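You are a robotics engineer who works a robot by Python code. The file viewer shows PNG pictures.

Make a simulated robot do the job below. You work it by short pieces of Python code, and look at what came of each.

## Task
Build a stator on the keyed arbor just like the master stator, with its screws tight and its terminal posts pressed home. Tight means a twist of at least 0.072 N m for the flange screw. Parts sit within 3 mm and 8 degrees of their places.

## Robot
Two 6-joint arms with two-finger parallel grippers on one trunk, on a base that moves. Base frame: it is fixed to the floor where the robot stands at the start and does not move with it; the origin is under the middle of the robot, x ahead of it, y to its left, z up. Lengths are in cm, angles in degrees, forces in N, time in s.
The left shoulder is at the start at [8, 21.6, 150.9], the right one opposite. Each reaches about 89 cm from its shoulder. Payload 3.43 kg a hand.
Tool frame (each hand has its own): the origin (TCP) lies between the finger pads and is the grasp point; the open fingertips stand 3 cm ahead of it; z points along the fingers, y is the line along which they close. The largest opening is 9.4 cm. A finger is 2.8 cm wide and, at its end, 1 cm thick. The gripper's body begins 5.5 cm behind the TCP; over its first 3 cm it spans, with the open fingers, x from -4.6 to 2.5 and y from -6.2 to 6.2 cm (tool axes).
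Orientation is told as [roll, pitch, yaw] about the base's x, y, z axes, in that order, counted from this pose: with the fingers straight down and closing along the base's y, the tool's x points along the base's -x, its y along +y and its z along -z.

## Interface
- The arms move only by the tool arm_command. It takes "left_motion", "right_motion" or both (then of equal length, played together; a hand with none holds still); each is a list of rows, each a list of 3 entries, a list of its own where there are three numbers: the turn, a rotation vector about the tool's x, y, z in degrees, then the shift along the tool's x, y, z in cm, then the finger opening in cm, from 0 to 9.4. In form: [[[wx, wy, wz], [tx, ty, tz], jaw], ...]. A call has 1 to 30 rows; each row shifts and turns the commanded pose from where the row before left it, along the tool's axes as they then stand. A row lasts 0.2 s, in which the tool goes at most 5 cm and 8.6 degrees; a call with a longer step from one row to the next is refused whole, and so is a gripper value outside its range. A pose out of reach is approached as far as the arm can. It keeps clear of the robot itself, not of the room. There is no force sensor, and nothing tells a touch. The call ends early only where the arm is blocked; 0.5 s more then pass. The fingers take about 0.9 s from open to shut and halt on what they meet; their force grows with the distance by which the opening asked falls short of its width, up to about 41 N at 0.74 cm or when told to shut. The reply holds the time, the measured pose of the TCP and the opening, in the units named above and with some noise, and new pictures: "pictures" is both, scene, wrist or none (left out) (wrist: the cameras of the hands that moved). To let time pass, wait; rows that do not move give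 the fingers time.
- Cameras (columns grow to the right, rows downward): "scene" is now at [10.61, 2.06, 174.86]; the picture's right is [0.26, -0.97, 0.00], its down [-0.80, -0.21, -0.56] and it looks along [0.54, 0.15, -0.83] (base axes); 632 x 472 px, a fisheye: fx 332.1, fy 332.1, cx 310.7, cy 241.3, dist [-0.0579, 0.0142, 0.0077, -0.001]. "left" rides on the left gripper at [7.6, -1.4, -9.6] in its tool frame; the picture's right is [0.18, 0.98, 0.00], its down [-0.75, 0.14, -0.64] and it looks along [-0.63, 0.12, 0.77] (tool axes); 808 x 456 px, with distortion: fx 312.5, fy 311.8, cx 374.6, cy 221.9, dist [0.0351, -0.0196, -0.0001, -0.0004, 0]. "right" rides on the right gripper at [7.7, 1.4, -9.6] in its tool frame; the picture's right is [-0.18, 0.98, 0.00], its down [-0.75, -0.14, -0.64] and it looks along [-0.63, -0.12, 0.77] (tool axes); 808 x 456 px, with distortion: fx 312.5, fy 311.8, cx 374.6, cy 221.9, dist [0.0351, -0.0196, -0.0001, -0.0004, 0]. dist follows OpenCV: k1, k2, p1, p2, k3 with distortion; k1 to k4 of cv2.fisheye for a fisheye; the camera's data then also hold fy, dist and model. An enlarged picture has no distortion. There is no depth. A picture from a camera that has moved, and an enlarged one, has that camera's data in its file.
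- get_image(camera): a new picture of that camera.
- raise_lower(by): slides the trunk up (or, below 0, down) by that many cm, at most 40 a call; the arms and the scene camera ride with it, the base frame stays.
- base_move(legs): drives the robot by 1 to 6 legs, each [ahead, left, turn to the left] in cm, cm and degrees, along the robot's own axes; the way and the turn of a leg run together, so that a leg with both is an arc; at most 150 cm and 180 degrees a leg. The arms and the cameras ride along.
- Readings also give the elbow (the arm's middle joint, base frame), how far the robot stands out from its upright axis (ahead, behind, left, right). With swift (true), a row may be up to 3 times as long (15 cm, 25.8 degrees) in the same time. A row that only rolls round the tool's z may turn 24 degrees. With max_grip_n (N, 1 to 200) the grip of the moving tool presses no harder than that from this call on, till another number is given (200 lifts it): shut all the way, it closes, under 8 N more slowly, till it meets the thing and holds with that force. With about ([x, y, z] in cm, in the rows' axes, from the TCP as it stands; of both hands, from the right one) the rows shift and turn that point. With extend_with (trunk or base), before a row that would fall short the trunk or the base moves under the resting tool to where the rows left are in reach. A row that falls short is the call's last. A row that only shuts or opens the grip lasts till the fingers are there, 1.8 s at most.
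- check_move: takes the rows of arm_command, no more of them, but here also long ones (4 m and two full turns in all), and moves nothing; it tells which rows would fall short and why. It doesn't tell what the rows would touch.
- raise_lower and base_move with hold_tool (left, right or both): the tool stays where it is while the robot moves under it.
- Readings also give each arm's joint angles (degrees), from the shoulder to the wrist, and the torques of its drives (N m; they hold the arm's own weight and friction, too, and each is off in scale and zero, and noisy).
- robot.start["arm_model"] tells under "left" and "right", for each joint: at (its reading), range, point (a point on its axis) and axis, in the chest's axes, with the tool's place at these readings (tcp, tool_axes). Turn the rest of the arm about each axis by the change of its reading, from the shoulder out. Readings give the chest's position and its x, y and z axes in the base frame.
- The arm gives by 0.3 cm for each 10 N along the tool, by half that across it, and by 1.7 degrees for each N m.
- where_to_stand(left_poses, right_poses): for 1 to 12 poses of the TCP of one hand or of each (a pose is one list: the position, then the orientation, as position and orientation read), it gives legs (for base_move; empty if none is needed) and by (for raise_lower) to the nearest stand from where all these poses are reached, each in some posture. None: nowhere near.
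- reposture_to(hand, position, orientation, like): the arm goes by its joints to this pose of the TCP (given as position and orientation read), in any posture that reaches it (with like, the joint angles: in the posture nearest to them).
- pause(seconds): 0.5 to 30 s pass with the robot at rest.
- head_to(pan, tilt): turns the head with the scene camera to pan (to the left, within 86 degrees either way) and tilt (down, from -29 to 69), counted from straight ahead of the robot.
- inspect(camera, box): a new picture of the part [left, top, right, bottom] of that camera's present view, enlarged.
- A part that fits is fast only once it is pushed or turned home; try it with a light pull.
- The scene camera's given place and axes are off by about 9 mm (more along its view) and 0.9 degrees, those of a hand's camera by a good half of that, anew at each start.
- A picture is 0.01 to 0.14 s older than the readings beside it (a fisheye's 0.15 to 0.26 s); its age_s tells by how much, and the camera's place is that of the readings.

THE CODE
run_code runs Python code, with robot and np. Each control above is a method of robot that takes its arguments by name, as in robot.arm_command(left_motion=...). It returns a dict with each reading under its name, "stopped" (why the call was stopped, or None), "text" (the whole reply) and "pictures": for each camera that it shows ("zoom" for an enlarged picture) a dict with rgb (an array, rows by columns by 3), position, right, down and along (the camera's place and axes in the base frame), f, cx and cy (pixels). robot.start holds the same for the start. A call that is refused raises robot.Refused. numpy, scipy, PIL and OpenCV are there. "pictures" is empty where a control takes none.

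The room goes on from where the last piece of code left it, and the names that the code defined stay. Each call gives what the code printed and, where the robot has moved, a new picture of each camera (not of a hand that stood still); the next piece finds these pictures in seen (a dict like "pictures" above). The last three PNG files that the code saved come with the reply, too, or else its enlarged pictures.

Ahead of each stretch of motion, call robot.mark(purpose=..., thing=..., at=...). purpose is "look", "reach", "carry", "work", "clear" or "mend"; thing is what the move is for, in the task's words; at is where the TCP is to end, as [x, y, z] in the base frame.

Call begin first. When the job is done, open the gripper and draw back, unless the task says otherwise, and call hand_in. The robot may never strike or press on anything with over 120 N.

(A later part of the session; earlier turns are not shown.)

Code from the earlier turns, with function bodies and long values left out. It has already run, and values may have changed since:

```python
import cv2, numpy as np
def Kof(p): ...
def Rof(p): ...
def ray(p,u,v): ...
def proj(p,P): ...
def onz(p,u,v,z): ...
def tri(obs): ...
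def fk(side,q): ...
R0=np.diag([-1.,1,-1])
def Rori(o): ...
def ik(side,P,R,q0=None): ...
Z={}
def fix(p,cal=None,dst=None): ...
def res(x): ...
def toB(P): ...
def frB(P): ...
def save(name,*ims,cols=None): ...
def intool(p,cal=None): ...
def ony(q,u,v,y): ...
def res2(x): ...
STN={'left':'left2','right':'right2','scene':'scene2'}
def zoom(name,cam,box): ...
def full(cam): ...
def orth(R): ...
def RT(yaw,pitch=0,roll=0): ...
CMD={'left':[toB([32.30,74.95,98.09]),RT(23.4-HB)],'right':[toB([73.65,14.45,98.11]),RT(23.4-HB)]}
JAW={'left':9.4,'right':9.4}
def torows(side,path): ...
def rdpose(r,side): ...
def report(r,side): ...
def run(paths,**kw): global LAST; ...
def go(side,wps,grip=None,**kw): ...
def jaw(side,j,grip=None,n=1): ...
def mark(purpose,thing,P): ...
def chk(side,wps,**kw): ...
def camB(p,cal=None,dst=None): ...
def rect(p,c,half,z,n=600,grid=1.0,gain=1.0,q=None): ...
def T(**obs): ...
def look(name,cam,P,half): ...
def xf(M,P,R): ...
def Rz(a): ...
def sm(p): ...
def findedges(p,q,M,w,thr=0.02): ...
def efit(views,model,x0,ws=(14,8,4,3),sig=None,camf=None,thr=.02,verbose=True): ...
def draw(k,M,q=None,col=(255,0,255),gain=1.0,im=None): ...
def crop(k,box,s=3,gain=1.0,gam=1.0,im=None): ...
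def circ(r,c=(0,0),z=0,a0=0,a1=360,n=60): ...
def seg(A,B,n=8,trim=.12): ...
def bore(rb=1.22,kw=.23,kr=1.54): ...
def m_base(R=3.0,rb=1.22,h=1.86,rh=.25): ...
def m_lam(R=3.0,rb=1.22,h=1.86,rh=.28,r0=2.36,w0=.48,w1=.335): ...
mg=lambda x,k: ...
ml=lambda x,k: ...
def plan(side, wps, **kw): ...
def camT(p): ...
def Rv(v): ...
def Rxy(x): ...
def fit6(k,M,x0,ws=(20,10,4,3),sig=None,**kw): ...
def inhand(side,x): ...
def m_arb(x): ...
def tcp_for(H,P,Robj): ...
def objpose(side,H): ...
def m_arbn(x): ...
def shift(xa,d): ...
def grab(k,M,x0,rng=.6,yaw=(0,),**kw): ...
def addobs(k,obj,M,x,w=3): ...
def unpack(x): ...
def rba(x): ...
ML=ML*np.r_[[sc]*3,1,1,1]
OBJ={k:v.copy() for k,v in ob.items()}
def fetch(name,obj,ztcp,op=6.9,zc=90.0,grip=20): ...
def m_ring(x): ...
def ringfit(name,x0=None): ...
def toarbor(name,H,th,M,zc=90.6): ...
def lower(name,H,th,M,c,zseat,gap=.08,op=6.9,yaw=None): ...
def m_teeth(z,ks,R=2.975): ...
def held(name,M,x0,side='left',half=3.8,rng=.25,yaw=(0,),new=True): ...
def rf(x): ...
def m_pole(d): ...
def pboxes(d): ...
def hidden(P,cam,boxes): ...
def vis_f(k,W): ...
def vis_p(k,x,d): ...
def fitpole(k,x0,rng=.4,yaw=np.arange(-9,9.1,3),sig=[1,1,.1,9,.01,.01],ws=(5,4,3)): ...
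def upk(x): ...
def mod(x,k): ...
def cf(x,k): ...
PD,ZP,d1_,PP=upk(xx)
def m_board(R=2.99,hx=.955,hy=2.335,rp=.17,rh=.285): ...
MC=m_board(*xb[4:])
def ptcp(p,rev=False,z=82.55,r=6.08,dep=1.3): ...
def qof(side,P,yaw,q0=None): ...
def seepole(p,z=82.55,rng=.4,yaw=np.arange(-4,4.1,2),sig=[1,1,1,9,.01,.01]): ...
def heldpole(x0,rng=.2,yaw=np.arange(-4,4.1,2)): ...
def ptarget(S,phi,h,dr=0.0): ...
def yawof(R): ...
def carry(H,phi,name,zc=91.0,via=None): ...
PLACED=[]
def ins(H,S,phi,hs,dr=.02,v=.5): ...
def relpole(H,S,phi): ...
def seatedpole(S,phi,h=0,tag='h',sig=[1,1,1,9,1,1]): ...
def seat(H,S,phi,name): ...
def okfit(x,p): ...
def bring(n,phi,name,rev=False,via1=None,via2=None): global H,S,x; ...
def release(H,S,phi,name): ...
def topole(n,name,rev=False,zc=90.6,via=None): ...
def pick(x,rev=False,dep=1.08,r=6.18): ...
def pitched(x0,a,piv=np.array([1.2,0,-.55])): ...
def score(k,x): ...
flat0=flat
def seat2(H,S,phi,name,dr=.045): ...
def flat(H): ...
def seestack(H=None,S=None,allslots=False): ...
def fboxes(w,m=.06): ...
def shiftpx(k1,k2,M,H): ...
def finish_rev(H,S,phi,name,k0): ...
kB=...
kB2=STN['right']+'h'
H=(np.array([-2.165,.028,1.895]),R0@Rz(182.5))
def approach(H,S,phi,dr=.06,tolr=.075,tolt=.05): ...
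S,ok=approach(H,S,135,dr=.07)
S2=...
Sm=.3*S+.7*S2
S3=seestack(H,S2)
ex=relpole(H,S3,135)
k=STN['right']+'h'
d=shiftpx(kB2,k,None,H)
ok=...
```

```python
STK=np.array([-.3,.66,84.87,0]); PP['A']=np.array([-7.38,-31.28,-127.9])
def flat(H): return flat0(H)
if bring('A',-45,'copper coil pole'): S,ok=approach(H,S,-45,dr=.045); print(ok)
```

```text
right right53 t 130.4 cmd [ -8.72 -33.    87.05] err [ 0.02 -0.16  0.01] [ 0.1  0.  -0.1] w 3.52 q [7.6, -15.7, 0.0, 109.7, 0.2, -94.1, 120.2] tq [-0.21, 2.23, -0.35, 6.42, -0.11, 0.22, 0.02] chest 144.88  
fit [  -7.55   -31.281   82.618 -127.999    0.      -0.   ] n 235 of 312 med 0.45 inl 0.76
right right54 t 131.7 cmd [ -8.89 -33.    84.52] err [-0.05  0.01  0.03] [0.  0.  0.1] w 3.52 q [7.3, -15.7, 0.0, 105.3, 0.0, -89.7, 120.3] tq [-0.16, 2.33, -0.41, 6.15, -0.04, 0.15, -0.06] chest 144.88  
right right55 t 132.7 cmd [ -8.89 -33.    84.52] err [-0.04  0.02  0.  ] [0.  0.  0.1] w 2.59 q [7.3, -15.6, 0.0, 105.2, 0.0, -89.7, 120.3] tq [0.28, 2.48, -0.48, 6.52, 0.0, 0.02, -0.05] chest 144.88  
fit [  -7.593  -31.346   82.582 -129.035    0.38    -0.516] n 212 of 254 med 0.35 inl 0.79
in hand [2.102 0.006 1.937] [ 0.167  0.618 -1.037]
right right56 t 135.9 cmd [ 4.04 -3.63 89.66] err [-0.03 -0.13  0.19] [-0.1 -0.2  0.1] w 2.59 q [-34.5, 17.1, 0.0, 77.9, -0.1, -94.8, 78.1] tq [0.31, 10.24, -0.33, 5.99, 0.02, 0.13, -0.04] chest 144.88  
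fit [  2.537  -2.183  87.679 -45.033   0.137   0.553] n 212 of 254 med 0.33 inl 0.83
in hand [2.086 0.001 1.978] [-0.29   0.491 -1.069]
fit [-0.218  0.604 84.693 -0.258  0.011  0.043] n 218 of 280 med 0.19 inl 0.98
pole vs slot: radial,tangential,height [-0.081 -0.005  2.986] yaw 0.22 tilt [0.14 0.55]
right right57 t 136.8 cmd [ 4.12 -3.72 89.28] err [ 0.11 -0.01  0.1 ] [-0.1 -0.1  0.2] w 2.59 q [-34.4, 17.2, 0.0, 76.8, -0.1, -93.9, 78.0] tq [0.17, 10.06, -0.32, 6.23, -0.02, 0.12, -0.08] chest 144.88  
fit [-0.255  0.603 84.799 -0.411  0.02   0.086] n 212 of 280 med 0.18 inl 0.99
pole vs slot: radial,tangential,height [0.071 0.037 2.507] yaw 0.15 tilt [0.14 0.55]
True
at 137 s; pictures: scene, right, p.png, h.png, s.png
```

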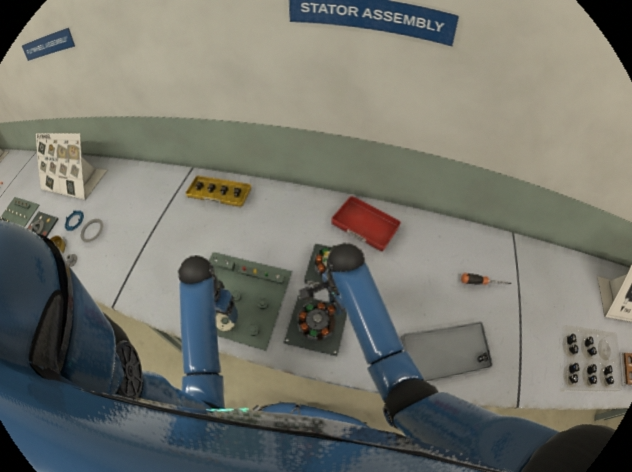

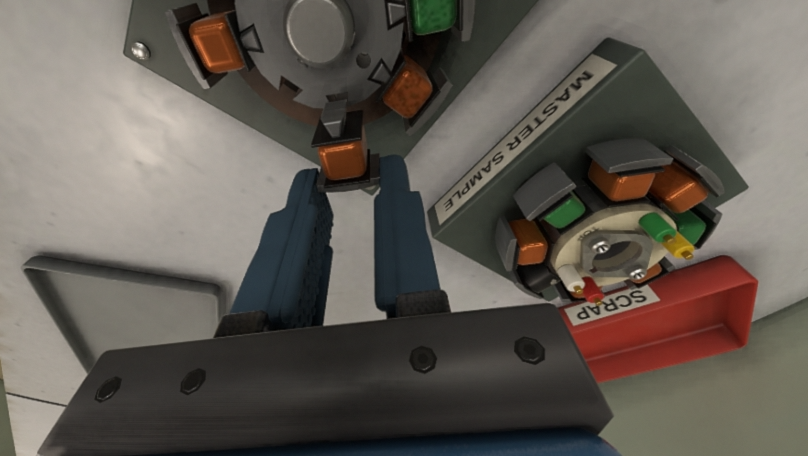

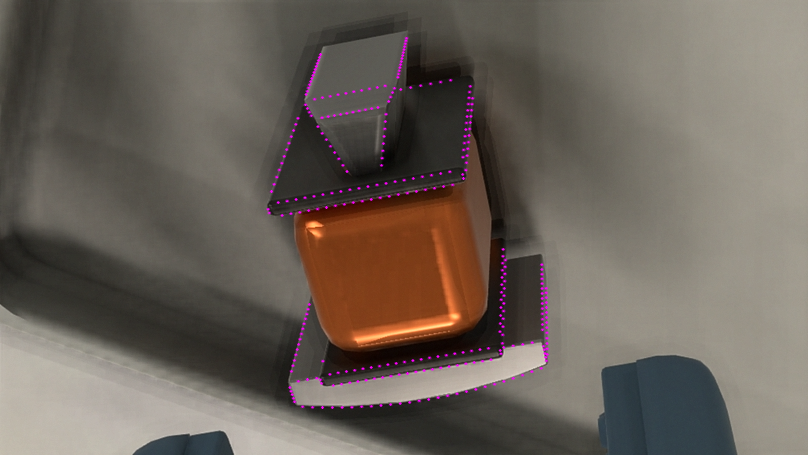

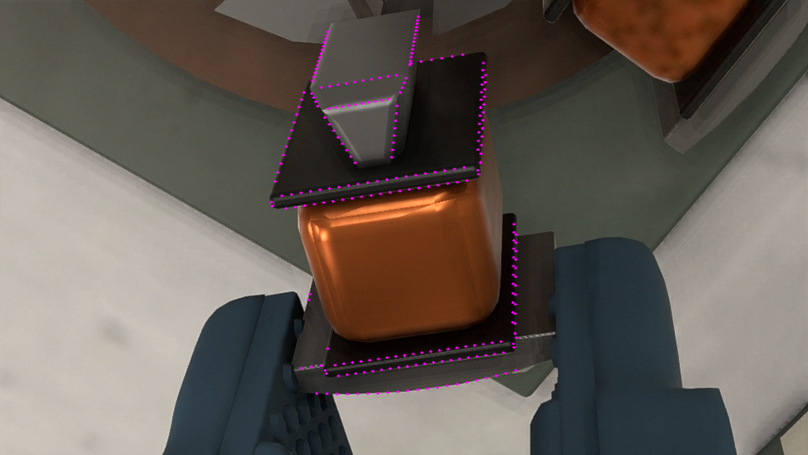

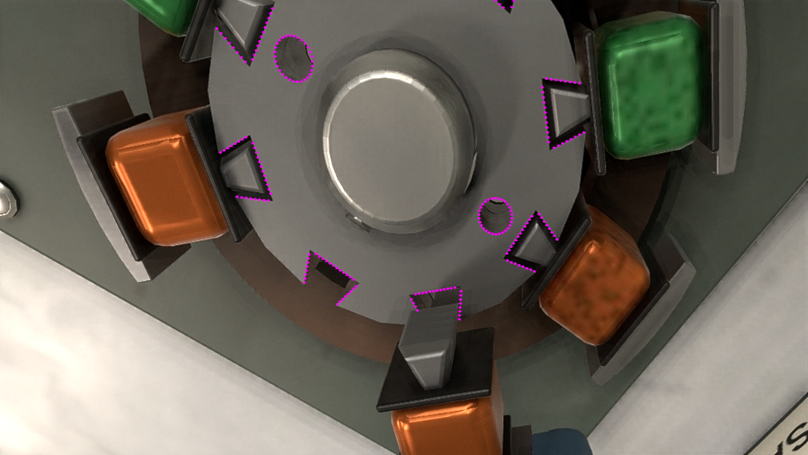

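```python
zoom('r57_m','right',[550,200,705,310]); zoom('r57_m2','right',[575,230,665,290])
def blendS(S,H,phi,dr,f=.6):
    "aim that takes out the share f of the present error"
    x=objpose('right',H); Pt,Rt=ptarget(S,phi,0,dr); S_=S.copy(); S_[:2]+=(1-f)*(x[:2]-Pt[:2]); return S_
e=seat2(H,blendS(S,H,-45,.045),-45,'copper coil pole',dr=.045)
save('m',Z['r57_m']['rgb'],Z['r57_m2']['rgb'])
```

```text
right right58 t 138.0 cmd [ 4.09 -3.73 88.48] err [ 0.07 -0.13  0.17] [ 0.1 -0.1 -0.1] w 2.59 q [-34.4, 17.4, 0.0, 75.3, -0.1, -92.6, 78.5] tq [-0.09, 9.56, -0.17, 6.38, -0.04, 0.23, 0.02] chest 144.88  
fit [-0.302  0.578 84.725  0.312  0.023  0.128] n 212 of 278 med 0.19 inl 0.99
pole vs slot: radial,tangential,height [0.07  0.015 1.773] yaw -0.72 tilt [0.14 0.55]
fit [  2.601  -2.263  86.515 -45.278   0.445   0.403] n 204 of 245 med 0.42 inl 0.78
pole vs slot: radial,tangential,height [0.062 0.022 1.789] yaw -0.59 tilt [0.45 0.4 ]
right right59 t 139.6 cmd [ 4.05 -3.73 86.64] err [0.19 0.05 0.2 ] [ 0.  -0.1 -0.1] w 2.59 q [-34.4, 17.7, 0.0, 71.5, -0.1, -89.1, 78.5] tq [0.09, 10.44, -0.21, 5.8, 0.0, 0.22, -0.03] chest 144.88  
fit [-0.321  0.543 84.716  0.643  0.025  0.143] n 230 of 284 med 0.16 inl 1.0
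fit [  2.559  -2.284  84.658 -45.705  -0.09    0.472] n 139 of 169 med 0.41 inl 0.81
pole vs slot: radial,tangential,height [ 0.035 -0.008 -0.058] yaw -1.35 tilt [-0.09  0.47]
right right60 t 140.4 cmd [ 4.05 -3.73 86.64] err [ 0.1  -0.    0.12] [-0.1 -0.2 -0.1] w 2.99 q [-34.4, 17.6, 0.0, 71.4, -0.1, -88.9, 78.6] tq [-0.15, 10.18, -0.51, 6.22, -0.09, 0.05, -0.02] chest 144.87  
fit [-0.263  0.554 84.845  0.623  0.034  0.197] n 233 of 284 med 0.17 inl 1.0
fit [  2.61   -2.255  84.811 -45.71    0.346   0.315] n 166 of 196 med 0.43 inl 0.83
pole vs slot: radial,tangential,height [ 0.019  0.002 -0.035] yaw -1.33 tilt [0.35 0.32]
at 140 s; pictures: scene, right, s.png, h.png, m.png
```

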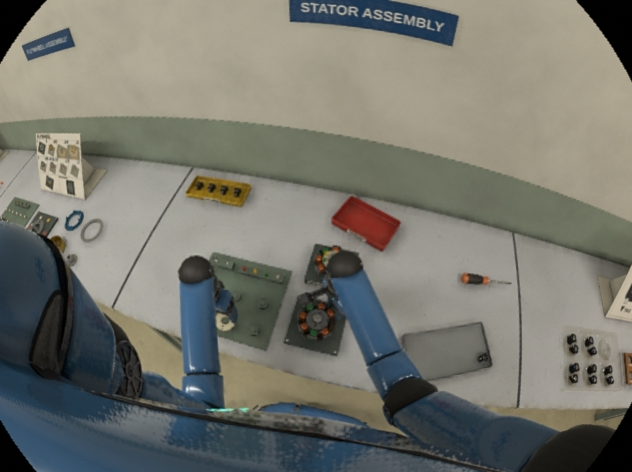

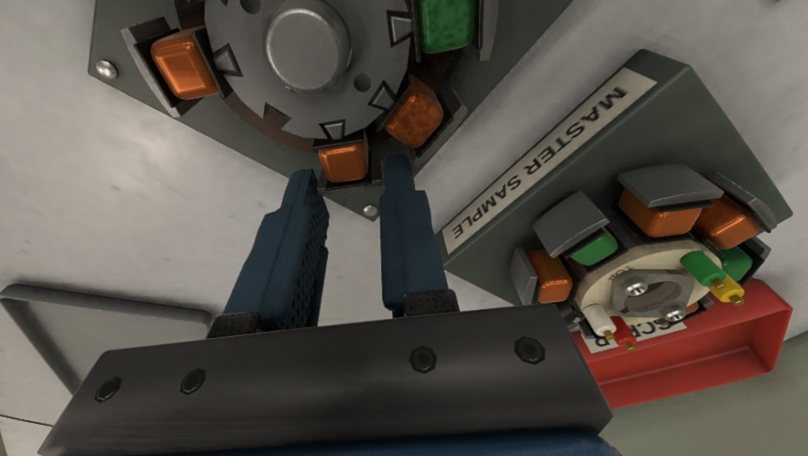

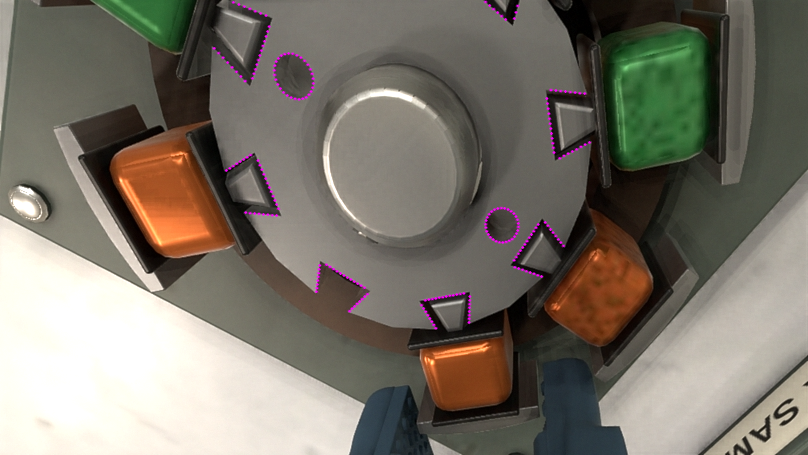

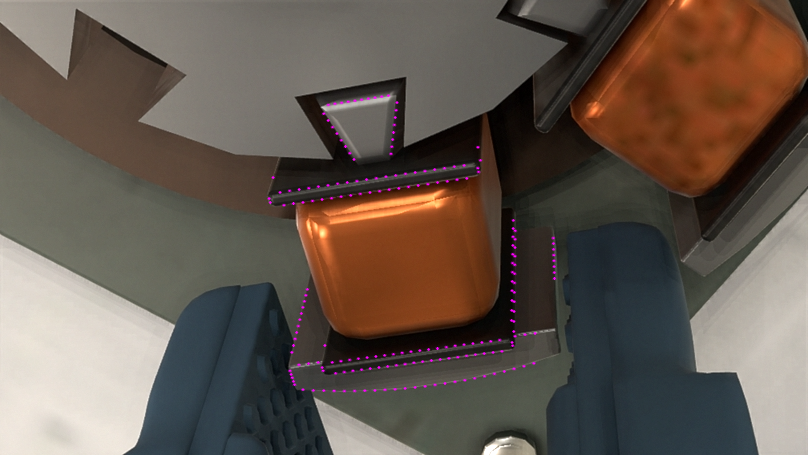

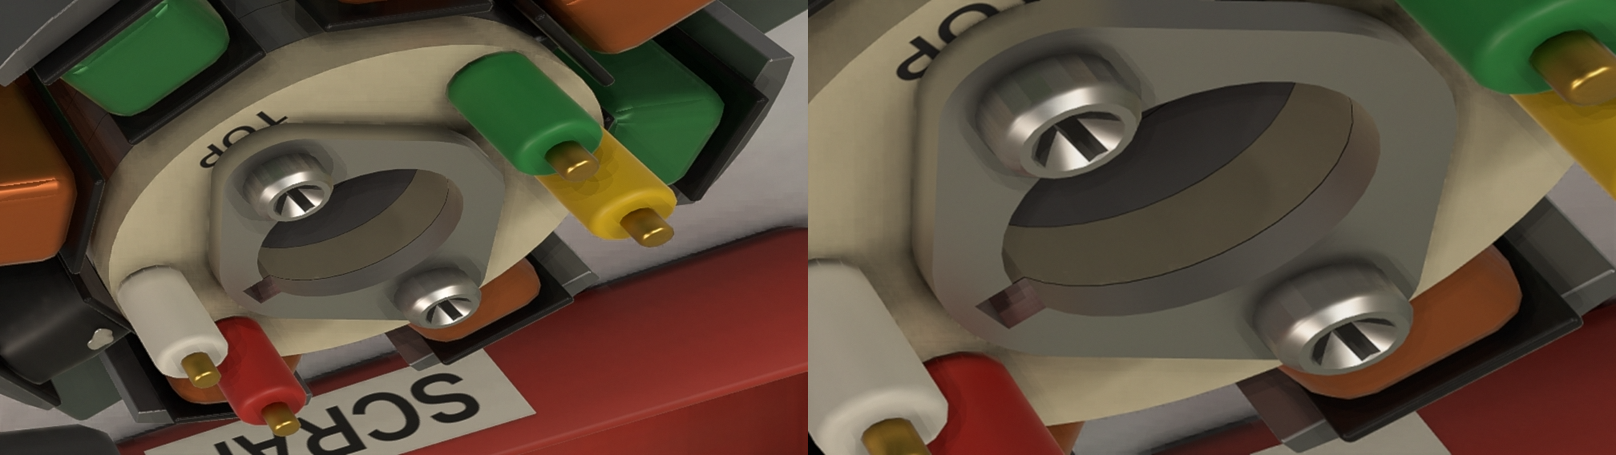

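```python
STK=np.array([-.28,.6,84.83,.4])
if bring('K',-90,'black coil pole'): S,ok=approach(H,blendS(S,H,-90,.045,.8),-90,dr=.045); print(ok)
```

```text
right right61 t 143.8 cmd [  0.4  -51.57  87.05] err [ 0.09 -0.13  0.09] [0.1 0.  0.3] w 3.52 q [32.2, 8.9, 0.0, 84.3, 0.1, -93.1, 31.5] tq [-0.03, 7.69, -0.4, 6.48, -0.1, 0.2, -0.03] chest 144.88  
fit [ -0.829 -49.424  82.463 -64.722   0.      0.   ] n 242 of 312 med 0.51 inl 0.77
right right62 t 145.2 cmd [  0.1  -51.4   84.44] err [0.19 0.02 0.13] [ 0.2 -0.1  0.3] w 3.52 q [32.0, 8.5, 0.0, 80.0, 0.1, -88.5, 32.2] tq [0.03, 8.07, -0.41, 5.59, -0.08, 0.13, -0.02] chest 144.88  
right right63 t 146.3 cmd [  0.1  -51.4   84.44] err [ 0.03 -0.    0.03] [ 0.1  0.  -0.2] w 2.6 q [32.0, 8.5, 0.0, 79.8, 0.1, -88.4, 32.5] tq [-0.32, 8.33, -0.25, 5.68, -0.11, 0.17, -0.06] chest 144.88  
fit [ -0.773 -49.627  82.558 -64.279   0.157   0.23 ] n 197 of 254 med 0.52 inl 0.75
in hand [ 1.972 -0.037  1.883] [-0.14   0.241  0.443]
right right64 t 149.6 cmd [-0.22 -5.37 89.56] err [-0.06  0.08 -0.08] [-0.1 -0.2  0. ] w 2.6 q [-36.2, 9.8, 0.0, 87.4, -0.2, -97.1, 125.9] tq [0.53, 7.86, -0.33, 6.64, 0.0, 0.21, -0.07] chest 144.88  
fit [ -0.256  -3.391  87.7   -89.27    0.335   0.13 ] n 213 of 253 med 0.4 inl 0.79
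in hand [ 1.981 -0.04   1.863] [-0.128  0.335  0.773]
fit [-0.204  0.412 84.923  0.549  0.043  0.02 ] n 226 of 280 med 0.19 inl 0.98
pole vs slot: radial,tangential,height [-0.197 -0.088  2.777] yaw 0.18 tilt [0.33 0.13]
right right65 t 150.5 cmd [-0.15 -5.57 89.31] err [ 0.01  0.19 -0.06] [-0.1 -0.2  0.2] w 2.6 q [-35.8, 9.7, 0.0, 87.2, -0.2, -96.8, 125.4] tq [0.18, 8.13, -0.33, 6.21, -0.05, 0.23, -0.06] chest 144.88  
fit [-0.271  0.488 84.829  0.282  0.086  0.059] n 222 of 280 med 0.15 inl 0.99
pole vs slot: radial,tangential,height [0.073 0.067 2.614] yaw 0.27 tilt [0.33 0.13]
False
at 150 s; pictures: scene, right, p.png, h.png, s.png
```

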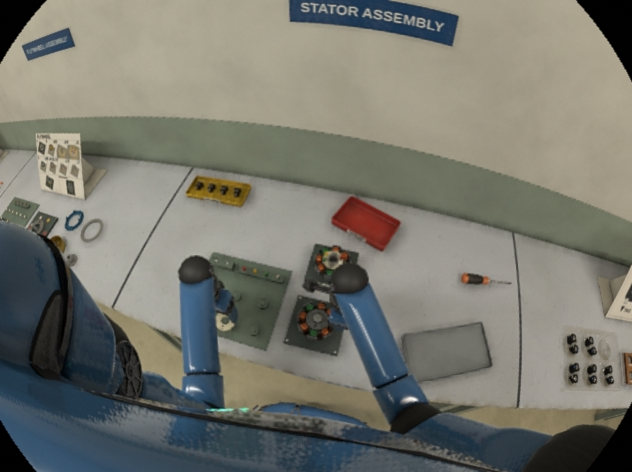

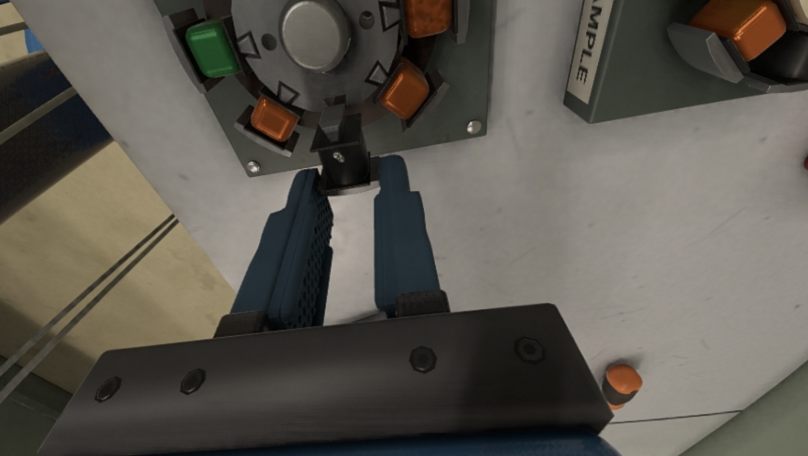

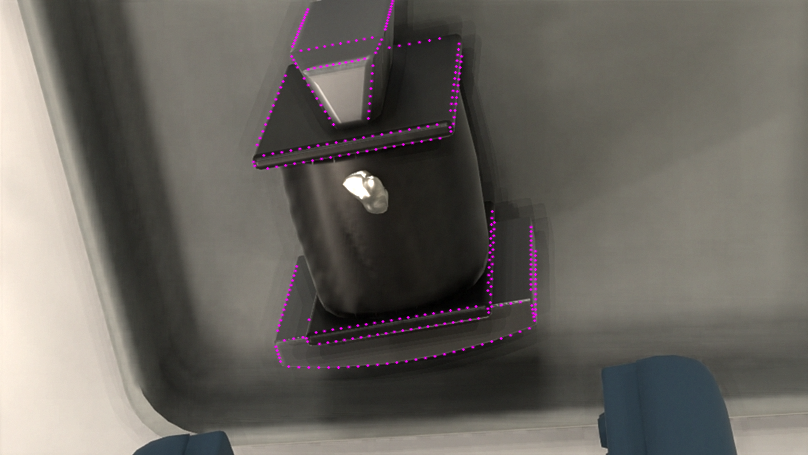

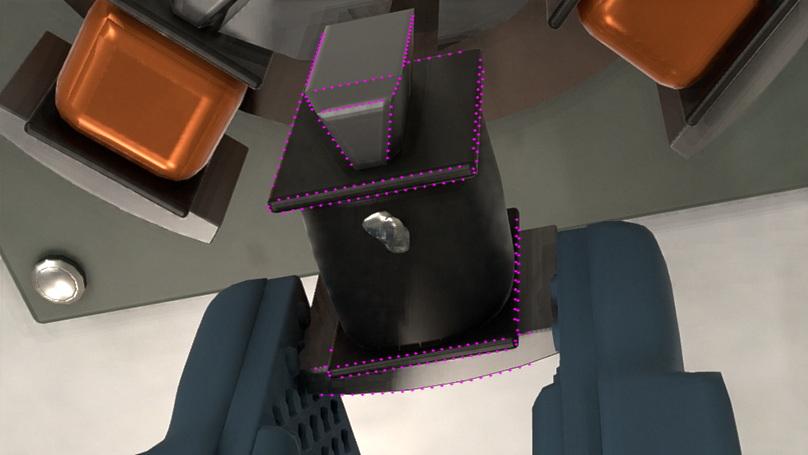

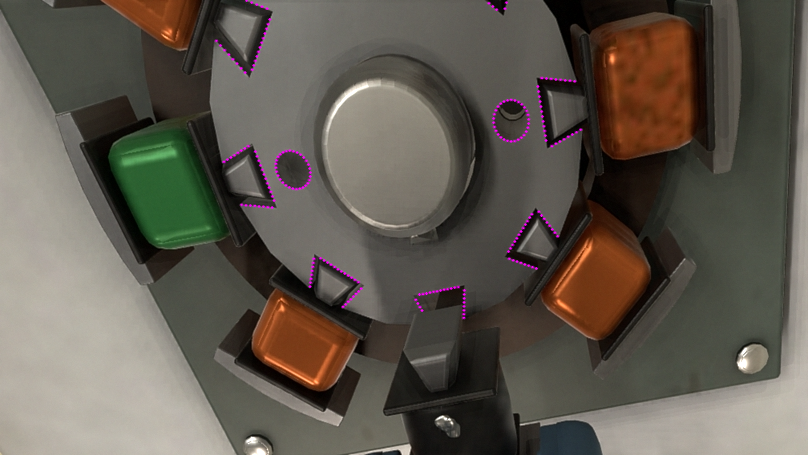

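```python
e=seat2(H,blendS(S,H,-90,.045,.85),-90,'black coil pole',dr=.045)
```

```text
right right66 t 152.1 cmd [-0.22 -5.54 88.39] err [ 0.01 -0.02  0.08] [-0.1 -0.2 -0. ] w 2.6 q [-35.8, 9.6, 0.0, 85.7, -0.2, -95.3, 125.9] tq [0.2, 8.69, -0.33, 6.18, 0.0, 0.24, -0.05] chest 144.83  
fit [-0.297  0.556 84.835  0.632  0.134  0.093] n 217 of 278 med 0.16 inl 0.99
pole vs slot: radial,tangential,height [0.118 0.011 1.694] yaw -0.35 tilt [0.34 0.13]
fit [ -0.241  -3.565  86.523 -89.673   0.298   0.138] n 200 of 241 med 0.35 inl 0.78
pole vs slot: radial,tangential,height [0.122 0.011 1.688] yaw -0.31 tilt [0.3  0.14]
right right67 t 153.7 cmd [-0.24 -5.49 86.6 ] err [ 0.1  -0.18  0.15] [-0.  -0.1  0.1] w 2.6 q [-35.6, 9.7, 0.0, 82.4, -0.1, -92.0, 125.7] tq [0.69, 8.08, -0.35, 6.67, -0.33, 0.07, -0.02] chest 144.88  
fit [-0.297  0.615 84.757  0.581  0.112  0.089] n 226 of 284 med 0.18 inl 0.99
fit [ -0.232  -3.445  84.834 -89.753   0.932  -0.191] n 137 of 167 med 0.34 inl 0.83
pole vs slot: radial,tangential,height [0.06  0.024 0.077] yaw -0.33 tilt [ 0.93 -0.19]
right right68 t 154.6 cmd [-0.24 -5.49 86.6 ] err [ 0.09 -0.09  0.05] [-0.  -0.1  0.1] w 3.23 q [-35.6, 9.8, 0.0, 82.3, 0.0, -92.0, 125.6] tq [-0.1, 8.25, -0.17, 6.26, -0.03, 0.09, -0.03] chest 144.88  
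fit [-0.328  0.638 84.809  0.546  0.138  0.108] n 226 of 284 med 0.2 inl 0.98
fit [ -0.278  -3.458  84.829 -89.61    0.66    0.22 ] n 191 of 223 med 0.28 inl 0.77
pole vs slot: radial,tangential,height [0.096 0.011 0.02 ] yaw -0.16 tilt [0.66 0.22]
at 155 s; pictures: scene, right, s.png, h.png
```

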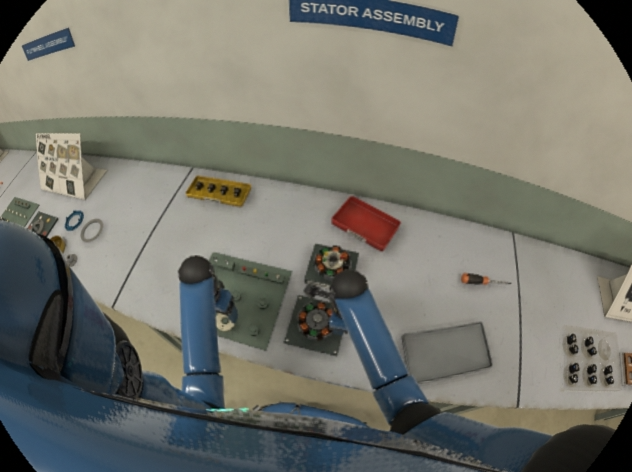

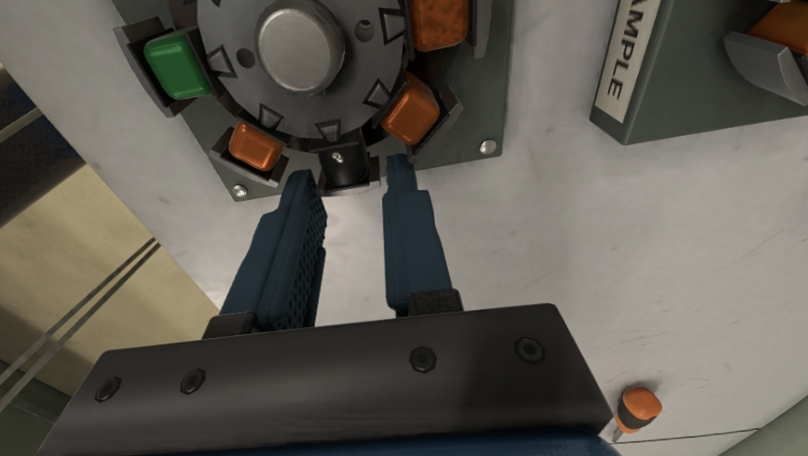

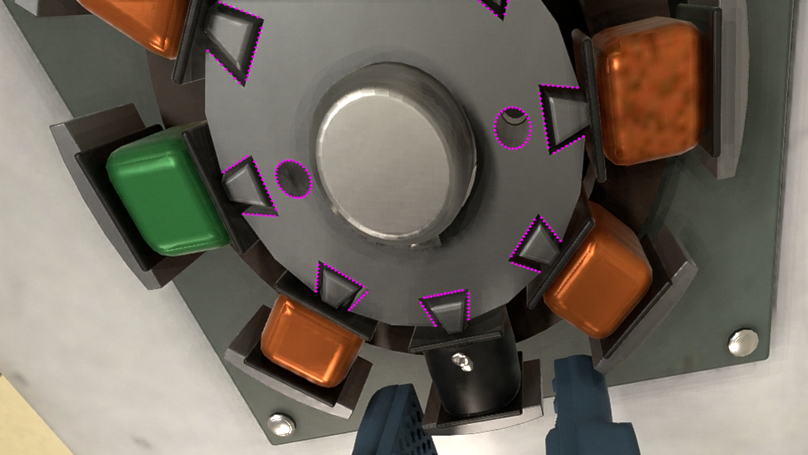

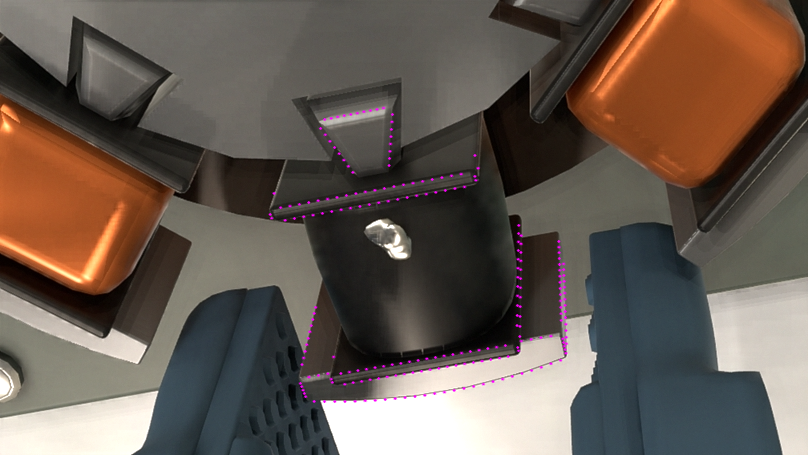

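```python
look('l25_b','left',OBJ['board'][:3],3.6); xb2=fit6('l25_b',MC,grab('l25_b',MC,OBJ['board'],rng=.3),ws=(4,3))
c=CMD['right'][0].copy(); c1=c+[0,-.6,.6]
wr=[(c1,),((c1[0],c1[1]-1,91),),((0,-30,92),)]
P=np.r_[.5*(xb2[:2]+OBJ['board'][:2]),.5*(xb2[2]+82.27)-.47+3]
mark('clear','black coil pole',wr[-1][0])
pr=plan('right',wr,blend=3); pl=plan('left',[(P,xb2[3],6.9)],v=1.2)
hold=[(CMD['left'][0],CMD['left'][1],JAW['left'])]*max(0,len(pr)-len(pl))
run({'right':pr,'left':hold+pl})
k=STN['left']+'b'; look(k,'left',xb2[:3],3.7); x=fit6(k,MC,grab(k,MC,xb2,rng=.3),ws=(4,3)); print(inhand('left',x)[0])
zoom('s_stator','scene',[290,295,344,349]);
```

```text
fit [-7.017 25.606 82.325  0.536  0.109 -0.143] n 389 of 400 med 0.08 inl 0.99
right right69 t 157.1 cmd [  0. -30.  92.] err [ 0.06 -0.24  0.21] [-0.2  0.1  0.2] w 2.99 q [0.6, -1.7, 0.0, 105.8, -0.1, -104.3, 89.4] tq [-0.48, 5.64, -0.3, 5.87, -0.13, 0.08, 0.01] chest 144.88  
left left26 t 157.1 cmd [-6.97 25.66 84.83] err [ 0.08 -0.11 -0.2 ] [-0.1 -0.  -0. ] w 6.87 q [24.5, -9.1, 0.0, 99.9, 0.1, -91.0, -23.8] tq [-0.31, 5.54, 0.0, 5.95, 0.05, 0.0, 0.05] chest 144.88  
fit [-7.021 25.647 82.318  0.774  0.128 -0.132] n 389 of 400 med 0.08 inl 1.0
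[ 0.051 -0.015  2.509]
at 157 s; pictures: scene, right, left, 331_zoom.png, 333_zoom.png, 334_zoom.png
```

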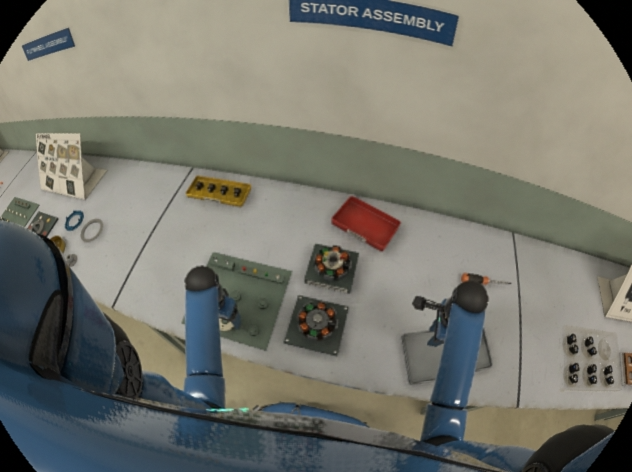

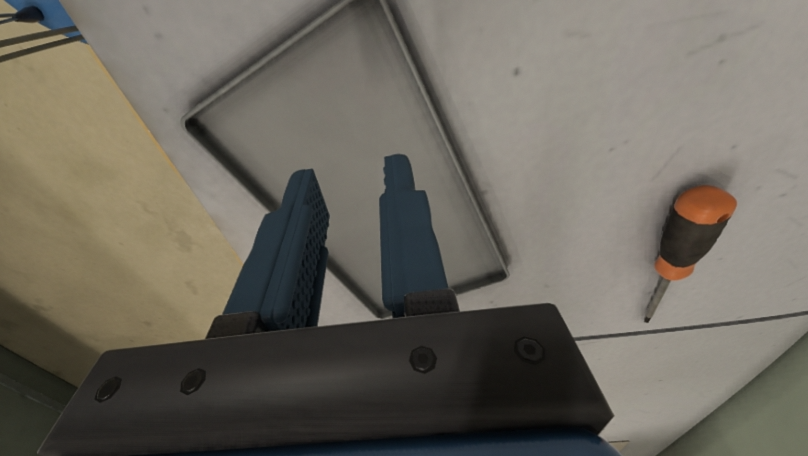

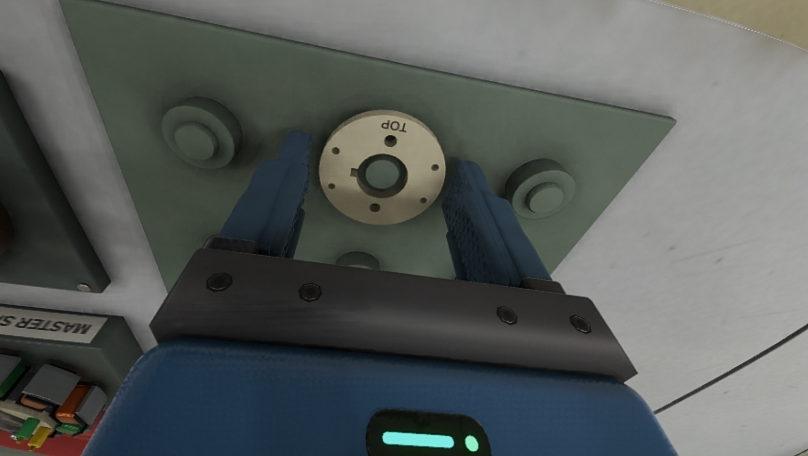

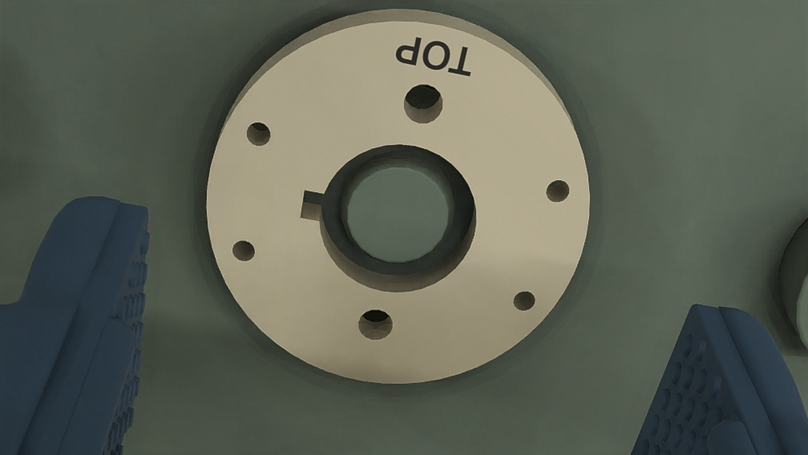

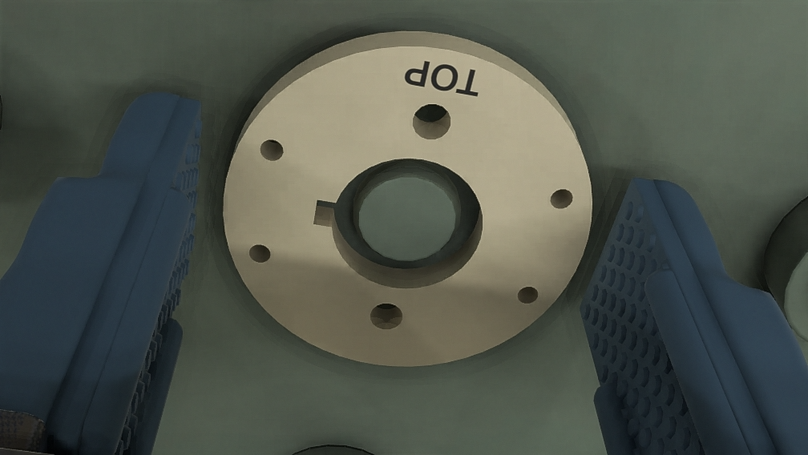

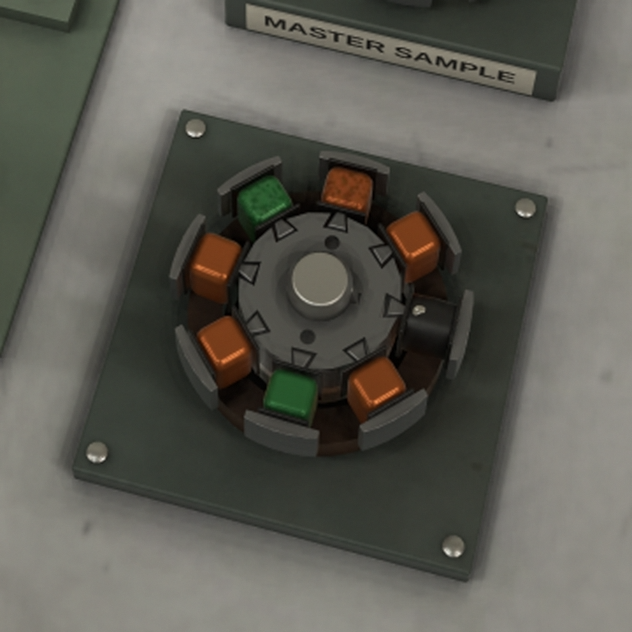

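```python
jaw('left',0,grip=20)
H=held(STN['left']+'b',MC,x,yaw=np.arange(-6,6.1,1))
SL=np.array([-.22,.68,84.93,.5])
P,R=tcp_for(flat(H),[*SL[:2],87.7],Rz(.5)); c=CMD['left'][0]
mark('carry','cream board onto the keyed arbor',P-[0,0,2])
go('left',[((c[0],c[1],90.8),),((P[0],P[1]+1,90.8),R),(P,R)],blend=3)
def seestackL(S,xh=None,Rh=3.03,th=.62):
    k=STN['left']+'s'; look(k,'left',S[:3]+[-1,0,0],4.2); q=camB(Z[k]); W=xf(ML,S[:3],Rz(S[3])); o=q['position']
    m=vis_f(k,W)&~hidden(W[:,:3],o,[(np.r_[S[:2]-1.05,S[2]-1],np.r_[S[:2]+1.05,S[2]+1.1])])&(np.linalg.norm(ML[:,:2],axis=1)>1.58)
    for ph in PLACED:
        x=np.r_[ptarget(S,ph,0)[0],S[3]+ph,0,0];R=Rxy(x);m&=~hidden((W[:,:3]-x[:3])@R,(o-x[:3])@R,pboxes(PD))
    if xh is not None:
        for z in(xh[2],xh[2]-th):
            Q=W[:,:3]+(o-W[:,:3])*((z-W[:,2])/(o[2]-W[:,2]))[:,None]; m&=np.linalg.norm(Q[:,:2]-xh[:2],axis=1)>Rh
    M=ML[m]; x=fit6(k,M,grab(k,M,S,rng=.3),ws=(4,3,2.5),sig=[1,1,1,3,.2,.2]); save('s',draw(k,xf(M,x[:3],Rxy(x)),gain=1.5)); return x
H=held(STN['left']+'b',MC,objpose('left',H),rng=.1); S=seestackL(SL,objpose('left',H))
```

```text
left left27 t 158.2 cmd [-6.97 25.66 84.83] err [ 0.11 -0.11 -0.19] [-0.2  0.2 -0.2] w 5.85 q [24.5, -9.0, 0.0, 99.8, 0.1, -91.0, -23.8] tq [-0.33, 5.44, -0.26, 5.75, 0.06, -0.07, 0.02] chest 144.88  
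fit [-7.046 25.674 82.313  0.762  0.245 -0.171] n 388 of 400 med 0.08 inl 0.98
in hand [0.076 0.011 2.514] [ 0.243 -0.174  0.226]
left left28 t 160.7 cmd [-0.14  0.67 90.21] err [-0.03 -0.11  0.06] [-0.1 -0.   0.1] w 5.85 q [-20.5, 0.9, 0.0, 99.4, 0.1, -100.3, 21.2] tq [-0.12, 8.39, -0.46, 6.0, 0.15, 0.04, -0.01] chest 144.88  
fit [-0.217  0.68  87.702  0.504  0.251 -0.111] n 386 of 400 med 0.12 inl 0.97
in hand [0.073 0.011 2.512] [ 0.25  -0.112  0.23 ]
fit [-0.103  0.708 84.837  0.433  0.007 -0.004] n 58 of 62 med 0.17 inl 0.86
at 161 s; pictures: scene, left, s.png
```

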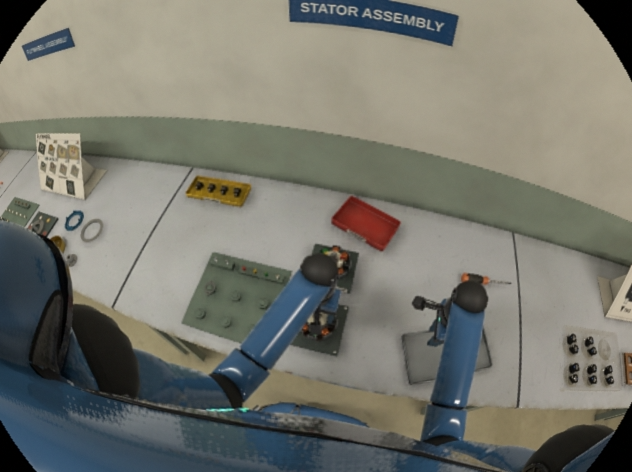

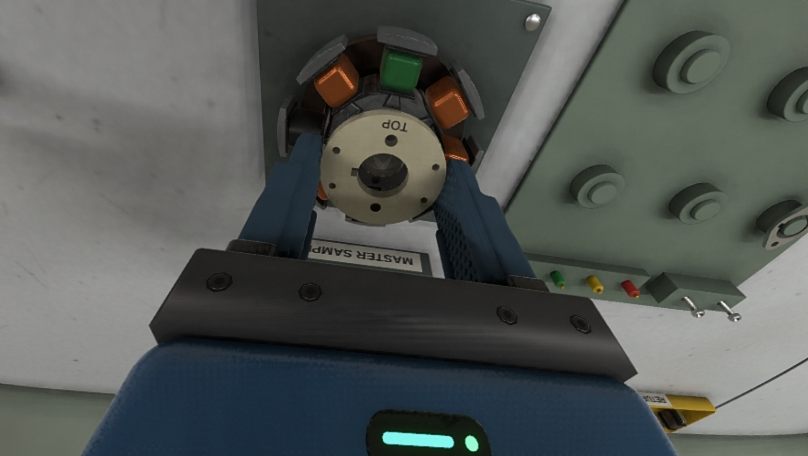

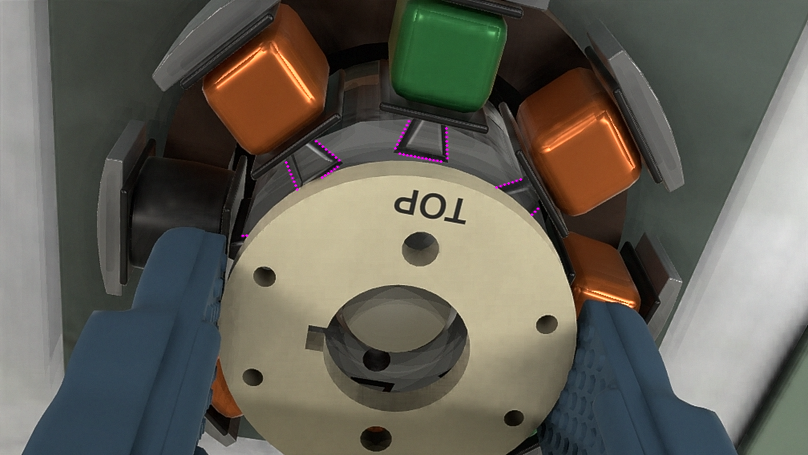

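```python
c=np.array([-.14,.70])
P,R=tcp_for(flat(H),[*c,86.95],Rz(.45)); P2,_=tcp_for(flat(H),[*c,85.78],Rz(.45))
go('left',[(P,R),(P2,R)],v=.45,blend=.1)
H2=held(STN['left']+'b',MC,objpose('left',H),rng=.1)
if np.linalg.norm(H2[0]-H[0])<.08:
    mark('clear','cream board',P2+[0,0,3]); jaw('left',6.9)
    k=STN['left']+'a'; look(k,'left',(*c,85.3),4.5)
    x=fit6(k,MC,grab(k,MC,[*c,85.5,.45],rng=.25),ws=(4,3),sig=[1,1,1,5,3,3])
    xp,W=fitpole(k,np.r_[ptarget(np.r_[x[:2],84.88,.45],180,0,.02)[0],180],rng=.2,yaw=(-1,0,1),sig=[1,1,1,9,.3,.3]); print('board top over pole top',x[2]-xp[2])
    save('a',draw(k,np.r_[W,xf(MC,x[:3],Rxy(x))]))
```

```text
left left29 t 162.3 cmd [-0.07  0.69 88.29] err [ 0.03 -0.05  0.07] [0.  0.  0.2] w 5.85 q [-20.4, 1.0, 0.0, 96.1, 0.0, -97.0, 21.1] tq [-0.3, 7.01, 0.22, 5.17, -0.04, 0.22, 0.08] chest 144.88  
fit [-0.14   0.7   85.779  0.439  0.234 -0.168] n 385 of 400 med 0.08 inl 0.98
in hand [0.073 0.011 2.513] [ 0.233 -0.17   0.219]
left left30 t 163.1 cmd [-0.07  0.69 88.29] err [ 0.03 -0.06  0.07] [0.  0.  0.2] w 6.84 q [-20.4, 0.9, 0.0, 96.1, 0.0, -97.0, 21.2] tq [-0.53, 7.23, -0.06, 5.32, 0.11, 0.06, 0.04] chest 144.88  
fit [-0.187  0.701 85.411 -0.041 -0.1    0.001] n 379 of 400 med 0.15 inl 0.95
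fit [ -4.176   0.831  84.913 178.767  -0.021   0.011] n 81 of 311 med 0.35 inl 0.78
board top over pole top 0.4985358086257605
at 163 s; pictures: scene, left, a.png
```

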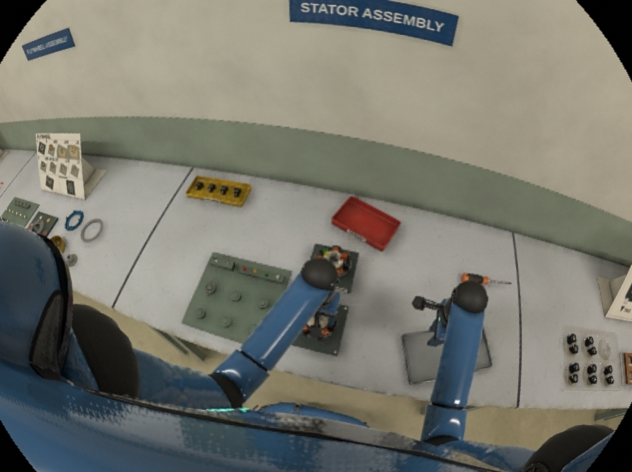

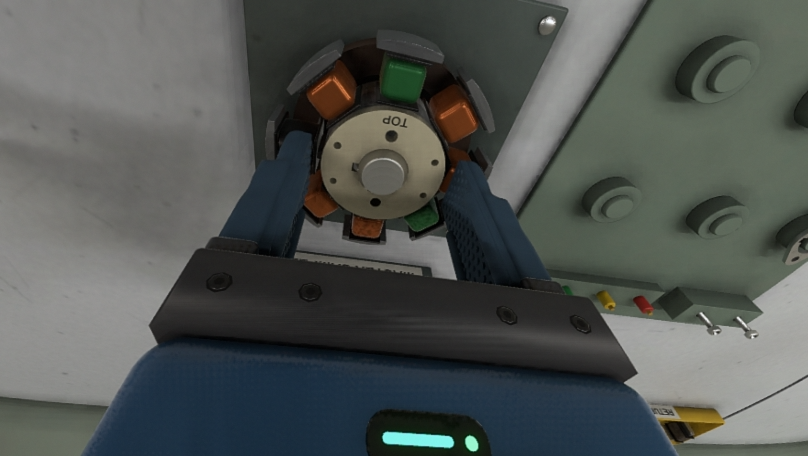

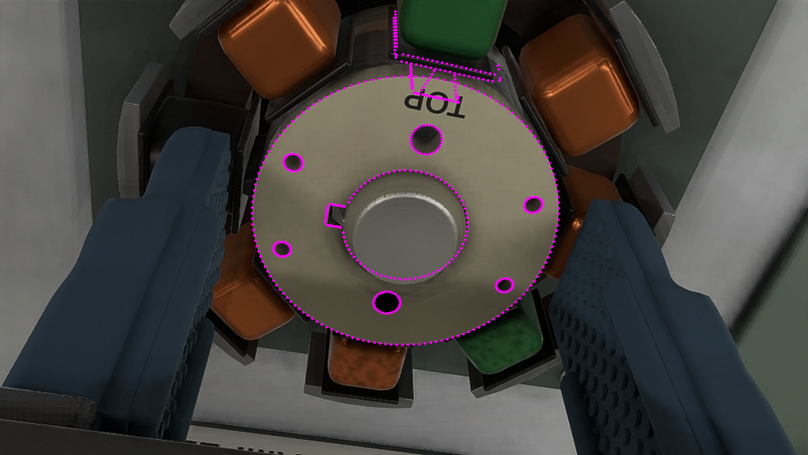

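```python
BRD=x.copy()
def m_fl(R1=1.7,R2=.65,rb=1.226,rh=.285,z=0,outer=False):
    h=1.863;a=np.degrees(np.arccos((R1-R2)/h));o=[]
    for s in(1,-1):
        o+=[circ(R1,z=z,a0=s*90-(90-a),a1=s*90+(90-a),n=24),circ(R2,(s*h,0),z=z,a0=90-90*s-a,a1=90-90*s+a,n=20)]
        for t in(1,-1):
            n=np.array([s*np.cos(np.radians(a)),t*np.sin(np.radians(a)),0]);o+=[seg(R1*n+[0,0,z],R2*n+[s*h,0,z],20,.03)]
    if not outer: o+=[bore(rb,.233,1.52),circ(rh,(h,0),n=30),circ(rh,(-h,0),n=30)]
    return np.concatenate(o)
xf0=grab('l3_f',m_fl(),[1.35,34.1,81.9,4.5],rng=.4,yaw=(-2,0,2))
xfl=efit(['l3_f'],lambda x,k:xf(m_fl(*x[4:]),x[:3],Rz(x[3])),np.r_[xf0[:4],1.7,.65,1.226,.285],ws=(6,4,3)); MF=m_fl(*xfl[4:])
xf2=fit6('l2_b',MF,grab('l2_b',MF,xfl[:4],rng=.4),ws=(4,3),sig=[1,1,1,3,.1,.1])
Mo=m_fl(*xfl[4:],outer=True); ang=np.degrees(np.arctan2(Mo[:,1],Mo[:,0])); sel=(ang>80)&(ang<170)
tf=efit(['l2_b'],lambda t,k:xf(Mo[sel]-[0,0,t[0],0,0,0],xf2[:3],Rz(xf2[3])),[.27],ws=(6,4,3))
pd_=efit(['l2_b'],lambda t,k:circ(t[2],t[:2],80.45,70,190),[xf2[0],xf2[1],1.55],ws=(20,10,4,3))
save('a',draw('l3_f',xf(MF,xfl[:3],Rz(xfl[3]))),draw('l2_b',np.r_[xf(MF,xf2[:3],Rz(xf2[3])),xf(Mo[sel]-[0,0,tf[0],0,0,0],xf2[:3],Rz(xf2[3])),circ(pd_[2],pd_[:2],80.45,70,190)],gain=1.3))
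k='left30a'; at=efit([k],lambda t,k:circ(t[1],BRD[:2],t[0],-100,100),[85.9,1.03],ws=(8,4,3)); print('arbor top over board',at[0]-BRD[2])
```

```text
fit [ 1.4   34.232 81.86   4.645  1.703  0.682  1.227  0.284] n 322 of 322 med 0.07 inl 1.0
fit [ 1.376 34.083 81.846  4.598 -0.003 -0.003] n 322 of 322 med 0.07 inl 1.0
fit [0.302] n 39 of 39 med 0.04 inl 1.0
fit [ 1.299 34.172  1.536] n 60 of 60 med 0.1 inl 1.0
fit [85.896  1.012] n 60 of 60 med 0.25 inl 0.95
arbor top over board 0.4849824531130764
at 163 s; pictures: a.png
```

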